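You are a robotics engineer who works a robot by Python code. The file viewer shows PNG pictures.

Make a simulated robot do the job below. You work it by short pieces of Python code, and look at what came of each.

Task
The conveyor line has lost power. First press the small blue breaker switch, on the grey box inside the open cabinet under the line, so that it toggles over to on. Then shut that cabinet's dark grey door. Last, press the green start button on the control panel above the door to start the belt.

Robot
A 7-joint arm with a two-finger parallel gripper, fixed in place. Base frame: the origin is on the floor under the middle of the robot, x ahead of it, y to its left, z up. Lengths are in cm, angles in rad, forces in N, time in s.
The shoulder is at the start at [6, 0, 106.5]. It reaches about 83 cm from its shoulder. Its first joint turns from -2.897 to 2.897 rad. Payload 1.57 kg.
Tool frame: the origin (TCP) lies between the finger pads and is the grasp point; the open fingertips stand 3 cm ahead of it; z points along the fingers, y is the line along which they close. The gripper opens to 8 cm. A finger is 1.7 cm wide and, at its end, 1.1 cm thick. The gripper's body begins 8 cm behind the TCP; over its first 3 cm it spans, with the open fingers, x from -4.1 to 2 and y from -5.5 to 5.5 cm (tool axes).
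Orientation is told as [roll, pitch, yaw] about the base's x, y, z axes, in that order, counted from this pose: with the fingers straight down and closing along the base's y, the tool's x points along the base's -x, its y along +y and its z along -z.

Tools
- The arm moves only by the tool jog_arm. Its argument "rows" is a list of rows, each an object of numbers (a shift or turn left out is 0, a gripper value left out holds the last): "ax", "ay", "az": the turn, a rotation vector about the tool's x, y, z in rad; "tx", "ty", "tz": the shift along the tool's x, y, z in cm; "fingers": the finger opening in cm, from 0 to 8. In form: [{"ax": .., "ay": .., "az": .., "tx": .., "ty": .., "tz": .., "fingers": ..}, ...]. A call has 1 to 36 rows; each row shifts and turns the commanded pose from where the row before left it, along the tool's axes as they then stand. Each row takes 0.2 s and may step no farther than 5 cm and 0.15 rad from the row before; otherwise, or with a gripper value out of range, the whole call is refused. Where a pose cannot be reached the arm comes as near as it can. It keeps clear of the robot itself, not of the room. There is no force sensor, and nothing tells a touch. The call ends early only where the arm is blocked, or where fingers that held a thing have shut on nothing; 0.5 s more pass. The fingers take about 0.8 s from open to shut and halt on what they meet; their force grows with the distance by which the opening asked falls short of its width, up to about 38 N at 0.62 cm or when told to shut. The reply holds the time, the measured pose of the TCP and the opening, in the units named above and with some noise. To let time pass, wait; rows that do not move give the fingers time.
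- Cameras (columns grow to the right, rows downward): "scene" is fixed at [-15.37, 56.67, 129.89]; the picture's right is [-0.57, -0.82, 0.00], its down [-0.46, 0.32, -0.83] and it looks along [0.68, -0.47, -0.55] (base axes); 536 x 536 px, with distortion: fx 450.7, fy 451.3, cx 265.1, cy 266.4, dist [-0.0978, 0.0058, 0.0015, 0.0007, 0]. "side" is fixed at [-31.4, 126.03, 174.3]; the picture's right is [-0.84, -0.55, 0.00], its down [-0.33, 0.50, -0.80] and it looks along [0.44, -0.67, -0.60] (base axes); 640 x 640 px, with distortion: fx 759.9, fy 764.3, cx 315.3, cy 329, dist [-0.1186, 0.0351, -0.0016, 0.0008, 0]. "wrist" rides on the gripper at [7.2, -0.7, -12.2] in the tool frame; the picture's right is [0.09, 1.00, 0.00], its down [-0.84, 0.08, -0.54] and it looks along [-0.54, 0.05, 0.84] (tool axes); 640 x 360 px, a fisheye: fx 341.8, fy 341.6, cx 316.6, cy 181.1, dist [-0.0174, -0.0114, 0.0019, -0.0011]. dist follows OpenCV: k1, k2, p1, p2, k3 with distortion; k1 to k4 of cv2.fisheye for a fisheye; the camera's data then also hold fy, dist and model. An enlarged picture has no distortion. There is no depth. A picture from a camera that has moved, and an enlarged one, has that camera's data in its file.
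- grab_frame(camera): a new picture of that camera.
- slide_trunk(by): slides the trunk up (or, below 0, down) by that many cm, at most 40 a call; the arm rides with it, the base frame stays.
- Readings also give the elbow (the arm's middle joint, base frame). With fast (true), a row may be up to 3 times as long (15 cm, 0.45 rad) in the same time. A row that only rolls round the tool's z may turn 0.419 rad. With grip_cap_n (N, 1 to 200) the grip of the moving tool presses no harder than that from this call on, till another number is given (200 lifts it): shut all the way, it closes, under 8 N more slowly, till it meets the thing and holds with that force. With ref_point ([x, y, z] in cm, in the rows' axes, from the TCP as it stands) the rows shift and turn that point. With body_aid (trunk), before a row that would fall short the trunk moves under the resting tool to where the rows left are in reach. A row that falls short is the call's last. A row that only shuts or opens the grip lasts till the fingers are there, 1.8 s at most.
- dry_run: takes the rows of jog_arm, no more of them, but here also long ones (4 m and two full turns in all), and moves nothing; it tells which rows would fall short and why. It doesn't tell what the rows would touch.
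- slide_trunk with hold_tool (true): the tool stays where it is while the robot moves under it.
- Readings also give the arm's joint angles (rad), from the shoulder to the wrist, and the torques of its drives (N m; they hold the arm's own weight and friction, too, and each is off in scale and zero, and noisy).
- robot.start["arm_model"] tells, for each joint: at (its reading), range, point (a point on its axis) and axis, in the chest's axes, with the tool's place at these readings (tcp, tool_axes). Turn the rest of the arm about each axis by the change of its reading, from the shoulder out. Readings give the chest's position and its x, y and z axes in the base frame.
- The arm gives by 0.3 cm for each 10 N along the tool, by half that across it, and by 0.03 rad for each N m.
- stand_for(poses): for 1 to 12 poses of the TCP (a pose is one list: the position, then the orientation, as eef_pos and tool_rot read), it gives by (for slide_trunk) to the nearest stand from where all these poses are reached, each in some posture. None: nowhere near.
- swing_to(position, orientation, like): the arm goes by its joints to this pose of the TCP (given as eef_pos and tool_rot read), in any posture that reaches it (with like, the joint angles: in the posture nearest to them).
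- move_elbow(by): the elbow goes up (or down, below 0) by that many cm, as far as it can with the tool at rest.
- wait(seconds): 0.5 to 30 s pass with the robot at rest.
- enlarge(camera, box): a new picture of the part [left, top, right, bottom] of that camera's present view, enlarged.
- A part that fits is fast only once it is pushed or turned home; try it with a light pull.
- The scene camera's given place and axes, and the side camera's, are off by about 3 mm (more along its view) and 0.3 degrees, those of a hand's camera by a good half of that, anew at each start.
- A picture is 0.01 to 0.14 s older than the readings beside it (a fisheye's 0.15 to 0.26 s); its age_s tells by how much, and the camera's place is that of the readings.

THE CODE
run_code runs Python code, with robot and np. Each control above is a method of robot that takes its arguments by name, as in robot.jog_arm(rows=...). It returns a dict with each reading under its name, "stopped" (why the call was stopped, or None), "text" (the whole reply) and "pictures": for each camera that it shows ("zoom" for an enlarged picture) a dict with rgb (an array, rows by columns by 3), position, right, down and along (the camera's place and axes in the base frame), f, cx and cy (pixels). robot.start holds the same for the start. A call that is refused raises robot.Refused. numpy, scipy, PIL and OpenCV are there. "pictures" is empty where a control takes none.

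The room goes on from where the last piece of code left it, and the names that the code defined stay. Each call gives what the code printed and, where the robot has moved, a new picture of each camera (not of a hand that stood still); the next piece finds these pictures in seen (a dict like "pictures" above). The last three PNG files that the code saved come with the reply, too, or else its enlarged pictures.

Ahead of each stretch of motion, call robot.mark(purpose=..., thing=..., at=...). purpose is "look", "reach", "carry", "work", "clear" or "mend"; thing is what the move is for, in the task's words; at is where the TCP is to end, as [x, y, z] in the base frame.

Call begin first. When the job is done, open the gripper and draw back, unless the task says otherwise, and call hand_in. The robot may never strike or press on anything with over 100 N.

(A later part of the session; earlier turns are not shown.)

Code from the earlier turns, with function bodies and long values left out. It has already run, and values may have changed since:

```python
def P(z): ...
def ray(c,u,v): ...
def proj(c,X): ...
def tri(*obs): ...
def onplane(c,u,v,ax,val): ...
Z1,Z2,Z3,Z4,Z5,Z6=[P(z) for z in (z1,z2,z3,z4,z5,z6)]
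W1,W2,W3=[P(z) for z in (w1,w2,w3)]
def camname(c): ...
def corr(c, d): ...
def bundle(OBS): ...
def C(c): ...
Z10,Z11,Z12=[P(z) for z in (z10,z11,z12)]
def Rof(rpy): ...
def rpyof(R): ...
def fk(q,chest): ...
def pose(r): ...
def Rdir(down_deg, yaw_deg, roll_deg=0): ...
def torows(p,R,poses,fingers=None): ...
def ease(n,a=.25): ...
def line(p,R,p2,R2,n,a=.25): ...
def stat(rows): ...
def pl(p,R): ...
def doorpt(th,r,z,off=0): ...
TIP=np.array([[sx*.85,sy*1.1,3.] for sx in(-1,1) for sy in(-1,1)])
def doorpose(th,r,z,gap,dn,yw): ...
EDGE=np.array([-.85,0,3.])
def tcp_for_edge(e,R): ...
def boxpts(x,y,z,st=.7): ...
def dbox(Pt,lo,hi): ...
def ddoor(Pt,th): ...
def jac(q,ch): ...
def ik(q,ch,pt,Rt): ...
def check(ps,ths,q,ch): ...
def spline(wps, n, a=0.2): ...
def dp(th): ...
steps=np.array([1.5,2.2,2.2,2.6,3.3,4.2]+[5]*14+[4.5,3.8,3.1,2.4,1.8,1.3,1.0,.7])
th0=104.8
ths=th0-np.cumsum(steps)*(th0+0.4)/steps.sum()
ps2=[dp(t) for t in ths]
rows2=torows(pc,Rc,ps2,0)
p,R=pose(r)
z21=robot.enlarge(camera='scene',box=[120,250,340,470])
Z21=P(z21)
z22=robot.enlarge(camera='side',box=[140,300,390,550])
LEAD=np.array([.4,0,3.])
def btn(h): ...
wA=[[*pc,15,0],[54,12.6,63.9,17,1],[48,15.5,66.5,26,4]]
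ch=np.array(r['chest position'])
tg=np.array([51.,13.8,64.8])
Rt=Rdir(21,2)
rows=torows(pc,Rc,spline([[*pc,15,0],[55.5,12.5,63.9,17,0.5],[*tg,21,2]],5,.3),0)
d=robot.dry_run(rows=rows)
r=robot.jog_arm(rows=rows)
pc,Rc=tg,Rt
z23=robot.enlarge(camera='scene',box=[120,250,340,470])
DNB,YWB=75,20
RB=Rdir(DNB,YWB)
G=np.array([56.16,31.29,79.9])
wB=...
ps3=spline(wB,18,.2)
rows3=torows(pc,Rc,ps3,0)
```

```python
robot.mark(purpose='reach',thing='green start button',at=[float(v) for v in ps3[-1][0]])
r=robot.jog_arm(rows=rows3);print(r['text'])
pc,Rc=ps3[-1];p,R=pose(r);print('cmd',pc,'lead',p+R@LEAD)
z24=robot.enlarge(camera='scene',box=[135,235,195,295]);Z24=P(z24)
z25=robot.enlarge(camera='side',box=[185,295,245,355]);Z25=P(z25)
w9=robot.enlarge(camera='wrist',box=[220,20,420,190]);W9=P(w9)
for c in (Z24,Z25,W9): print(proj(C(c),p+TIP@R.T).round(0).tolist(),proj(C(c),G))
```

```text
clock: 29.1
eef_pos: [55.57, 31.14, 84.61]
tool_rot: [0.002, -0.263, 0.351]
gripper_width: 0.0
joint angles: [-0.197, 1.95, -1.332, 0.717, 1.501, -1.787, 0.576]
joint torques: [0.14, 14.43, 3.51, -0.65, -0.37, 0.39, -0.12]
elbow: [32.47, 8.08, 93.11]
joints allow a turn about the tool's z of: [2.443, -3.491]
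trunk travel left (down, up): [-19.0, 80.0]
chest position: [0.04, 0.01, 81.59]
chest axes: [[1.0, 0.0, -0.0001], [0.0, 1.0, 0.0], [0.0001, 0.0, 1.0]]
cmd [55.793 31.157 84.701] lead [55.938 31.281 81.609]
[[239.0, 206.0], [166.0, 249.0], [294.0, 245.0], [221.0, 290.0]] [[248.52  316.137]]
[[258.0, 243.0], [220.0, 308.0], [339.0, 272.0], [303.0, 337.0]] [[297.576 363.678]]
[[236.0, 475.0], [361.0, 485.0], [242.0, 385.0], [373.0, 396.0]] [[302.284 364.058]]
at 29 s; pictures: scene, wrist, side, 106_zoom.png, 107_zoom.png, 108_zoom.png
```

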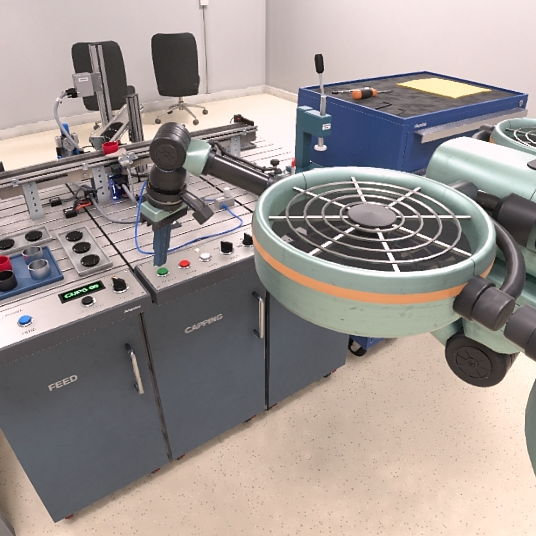

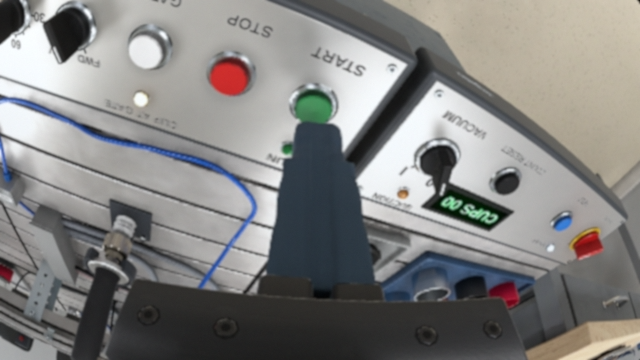

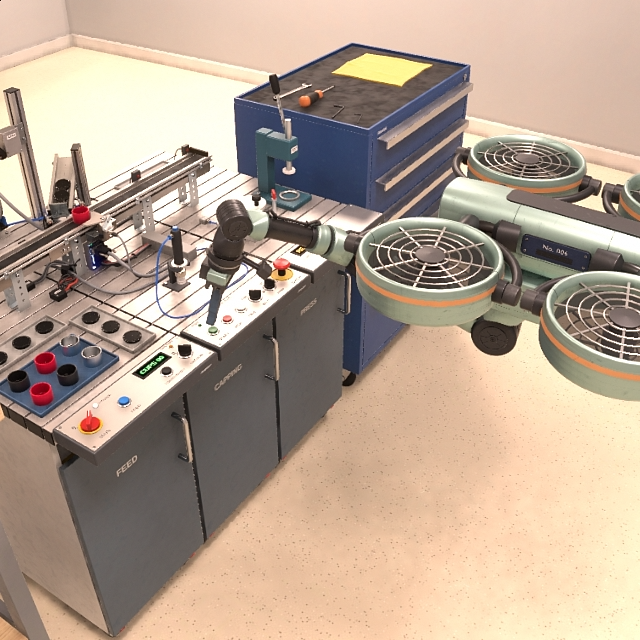

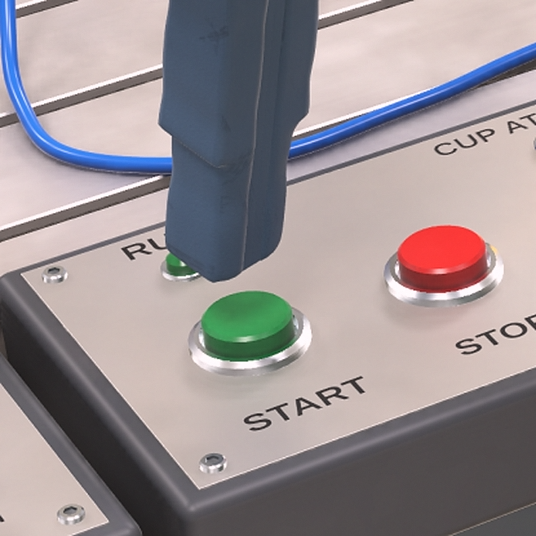

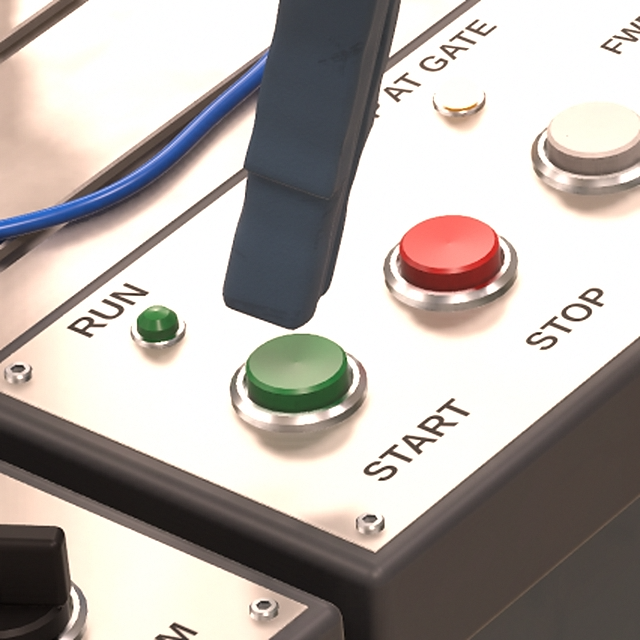

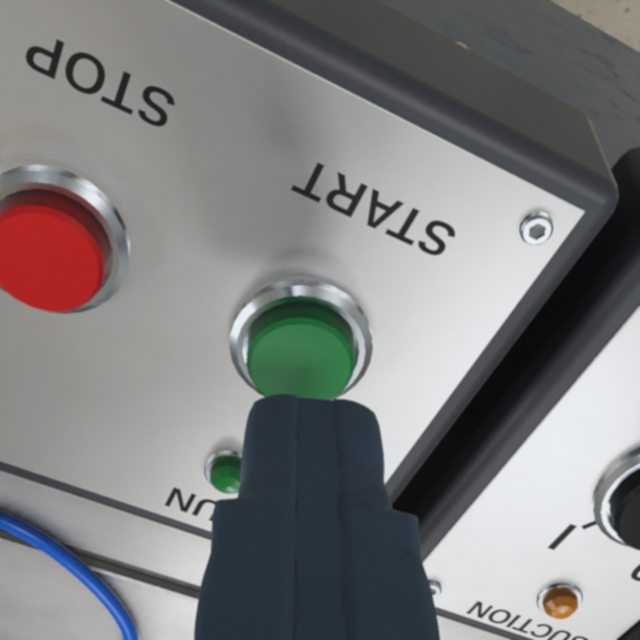

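```python
ps=[(pc+d,Rc) for d in np.array([[.12,.03,-.55],[.25,.06,-1.15],[.3,.08,-1.55],[.3,.08,-1.85],[.3,.08,-2.1],[.3,.08,-2.25]])]
robot.mark(purpose='work',thing='green start button',at=[float(v) for v in ps[-1][0]])
r=robot.jog_arm(rows=torows(pc,Rc,ps,0));print(r['text'])
pc,Rc=ps[-1];p,R=pose(r);print('cmd',pc,'low edge',p+R@[.85,0,3])
z26=robot.enlarge(camera='scene',box=[135,235,195,295])
z27=robot.enlarge(camera='side',box=[0,100,240,340])
```

```text
clock: 30.5
eef_pos: [56.18, 31.24, 82.61]
tool_rot: [-0.003, -0.262, 0.355]
gripper_width: 0.0
joint angles: [-0.185, 1.909, -1.333, 0.749, 1.482, -1.763, 0.588]
joint torques: [0.81, 10.5, 2.22, -0.92, -0.11, -0.33, -0.04]
elbow: [33.26, 7.9, 92.37]
joints allow a turn about the tool's z of: [2.443, -3.491]
trunk travel left (down, up): [-19.0, 80.0]
chest position: [0.01, 0.0, 81.6]
chest axes: [[1.0, 0.0, 0.0004], [0.0, 1.0, 0.0002], [-0.0004, -0.0002, 1.0]]
cmd [56.093 31.237 82.451] low edge [56.142 31.216 79.492]
at 31 s; pictures: scene, wrist, side, 111_zoom.png, 112_zoom.png
```

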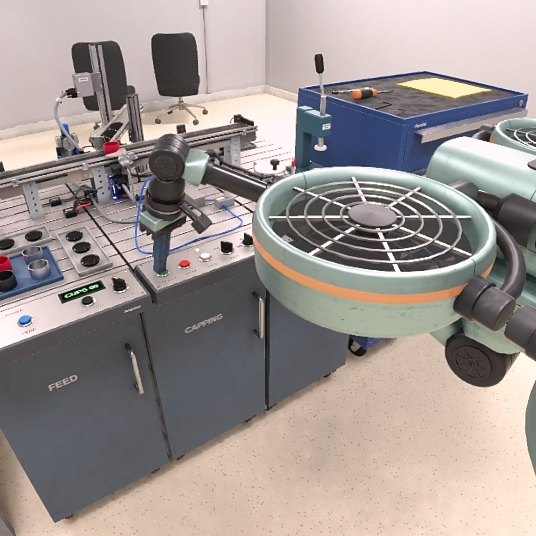

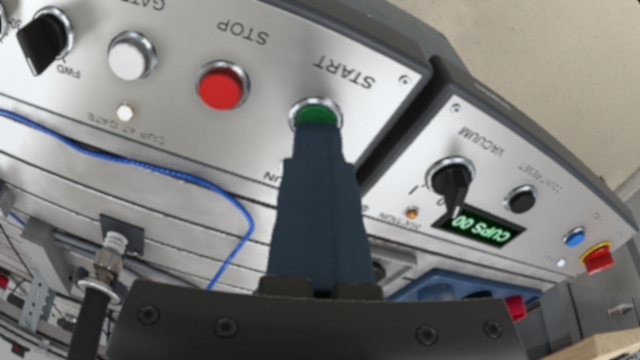

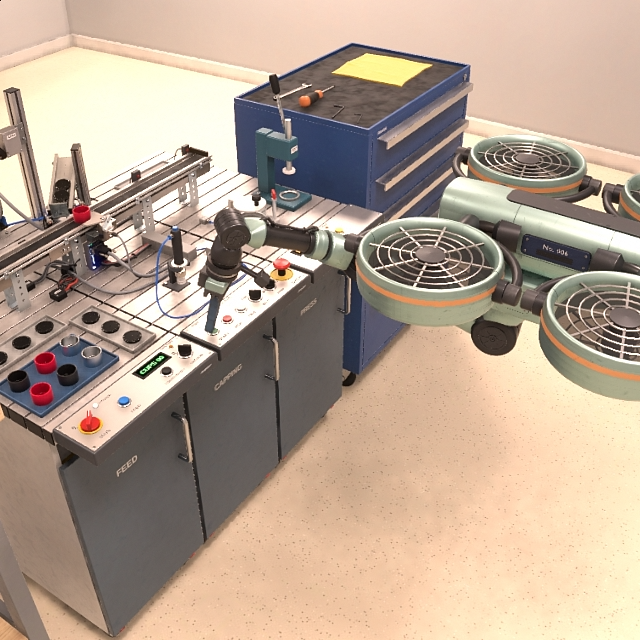

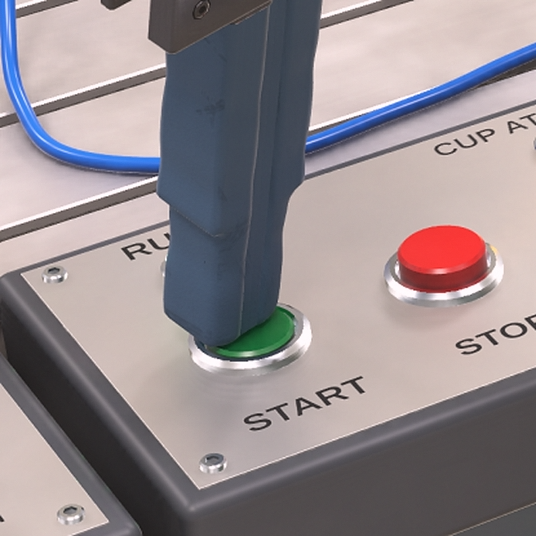

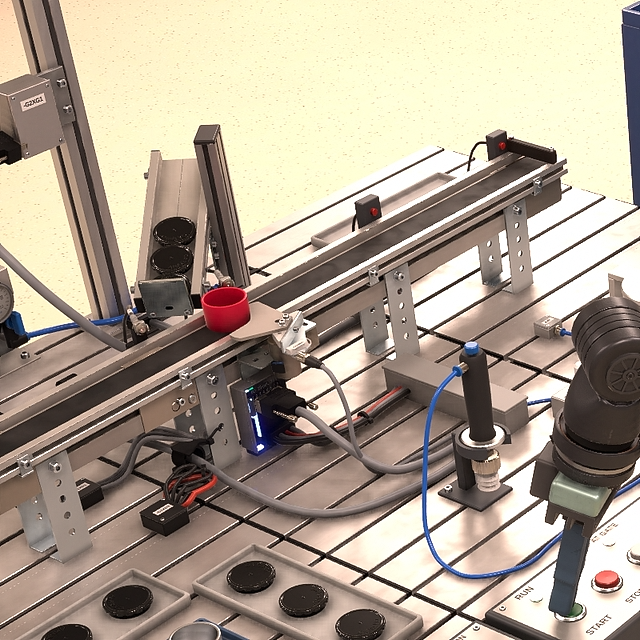

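```python
wps=[[*pc,DNB,YWB],[55.0,30.9,86.2,74,20],[50.5,28.8,90,68,18],[45,26,91,58,15]]
ps=spline(wps,9,.3)
fing=[0,0,0,8,8,8,8,8,8]
rows=torows(pc,Rc,ps,fing);stat(rows)
d=robot.dry_run(rows=rows);print(d['text'])
if 'every row' not in d['text']:
    ps=spline(wps[:3]+[[48,27,91,62,15]],8,.3);rows=torows(pc,Rc,ps,fing)
    d=robot.dry_run(rows=rows);print(d['text'])
assert 'every row' in d['text']
print([q[0] for q in ps])
robot.mark(purpose='clear',thing='green start button',at=[float(v) for v in ps[-1][0]])
r=robot.jog_arm(rows=rows);print(r['text'])
pc,Rc=ps[-1]
z28=robot.enlarge(camera='scene',box=[135,235,195,295])
z29=robot.enlarge(camera='side',box=[0,140,400,540])
z30=robot.enlarge(camera='scene',box=[120,250,340,470])
```

```text
9 rows; max step 2.7456649736904795 0.06766377920135723
every row is in reach
[array([56.017, 31.228, 83.005]), array([55.651, 31.124, 84.575]), array([54.71 , 30.792, 86.69 ]), array([52.921, 29.98 , 88.609]), array([50.767, 28.93 , 89.907]), array([48.695, 27.908, 90.512]), array([46.68 , 26.878, 90.892]), array([45.426, 26.224, 90.993]), array([45., 26., 91.])]
clock: 36.3
eef_pos: [45.08, 26.09, 90.87]
tool_rot: [0.007, -0.56, 0.257]
gripper_width: 8.02
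joint angles: [0.215, 1.981, -1.021, 1.62, 1.489, -1.871, 1.161]
joint torques: [-0.82, 9.95, 4.56, -2.68, -0.49, 0.21, -0.16]
elbow: [32.65, -2.96, 95.24]
joints allow a turn about the tool's z of: [1.745, -4.014]
trunk travel left (down, up): [-19.0, 80.0]
chest position: [0.11, 0.04, 81.65]
chest axes: [[1.0, 0.0, 0.0001], [0.0, 1.0, 0.0], [-0.0001, 0.0, 1.0]]
at 37 s; pictures: scene, wrist, side, 116_zoom.png, 117_zoom.png, 118_zoom.png
```

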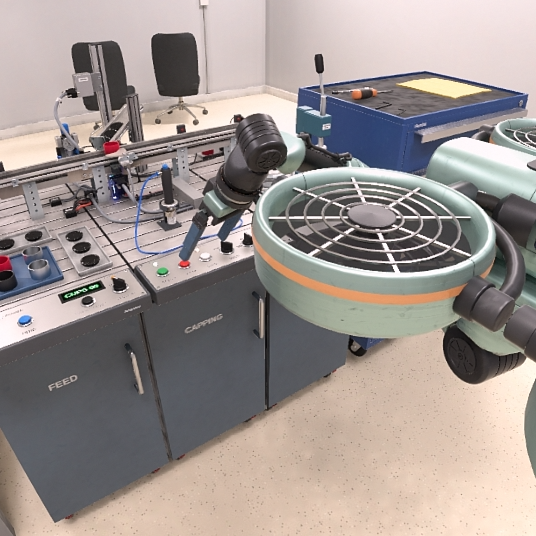

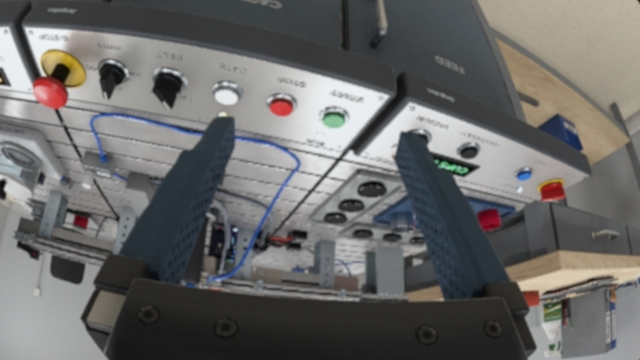

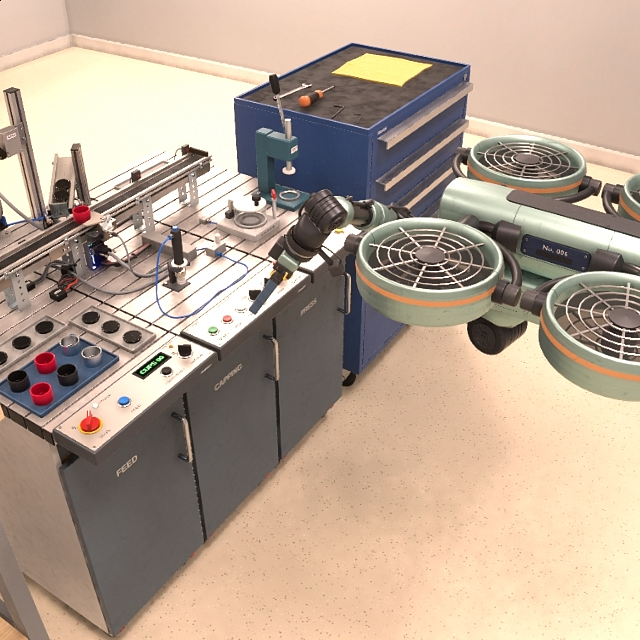

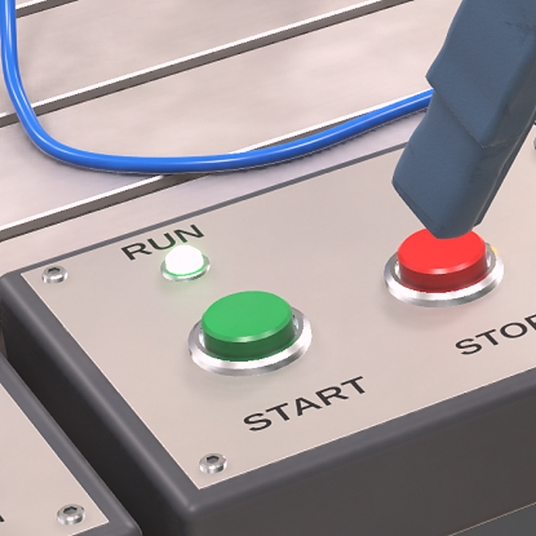

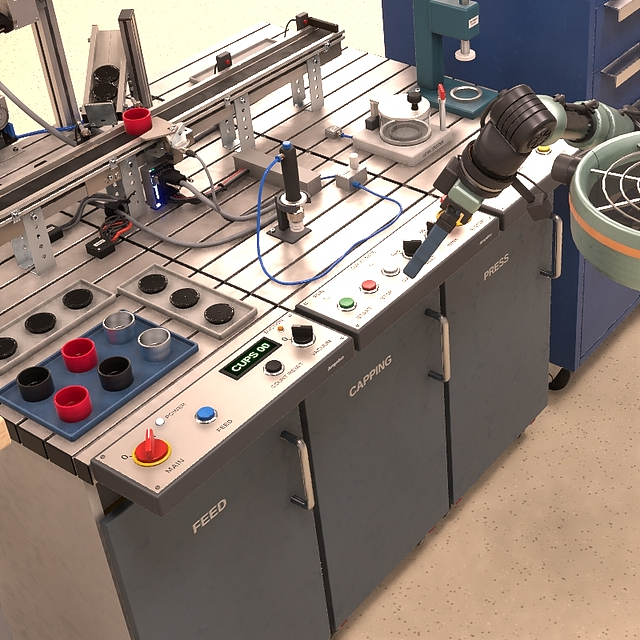

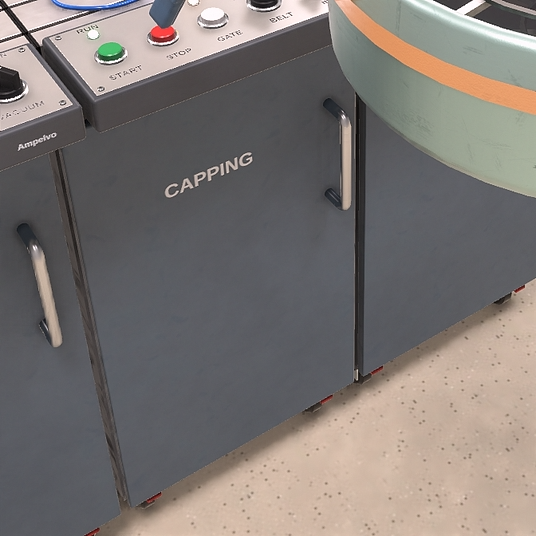

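Request:
hand_in()

```text
Handed in.
```

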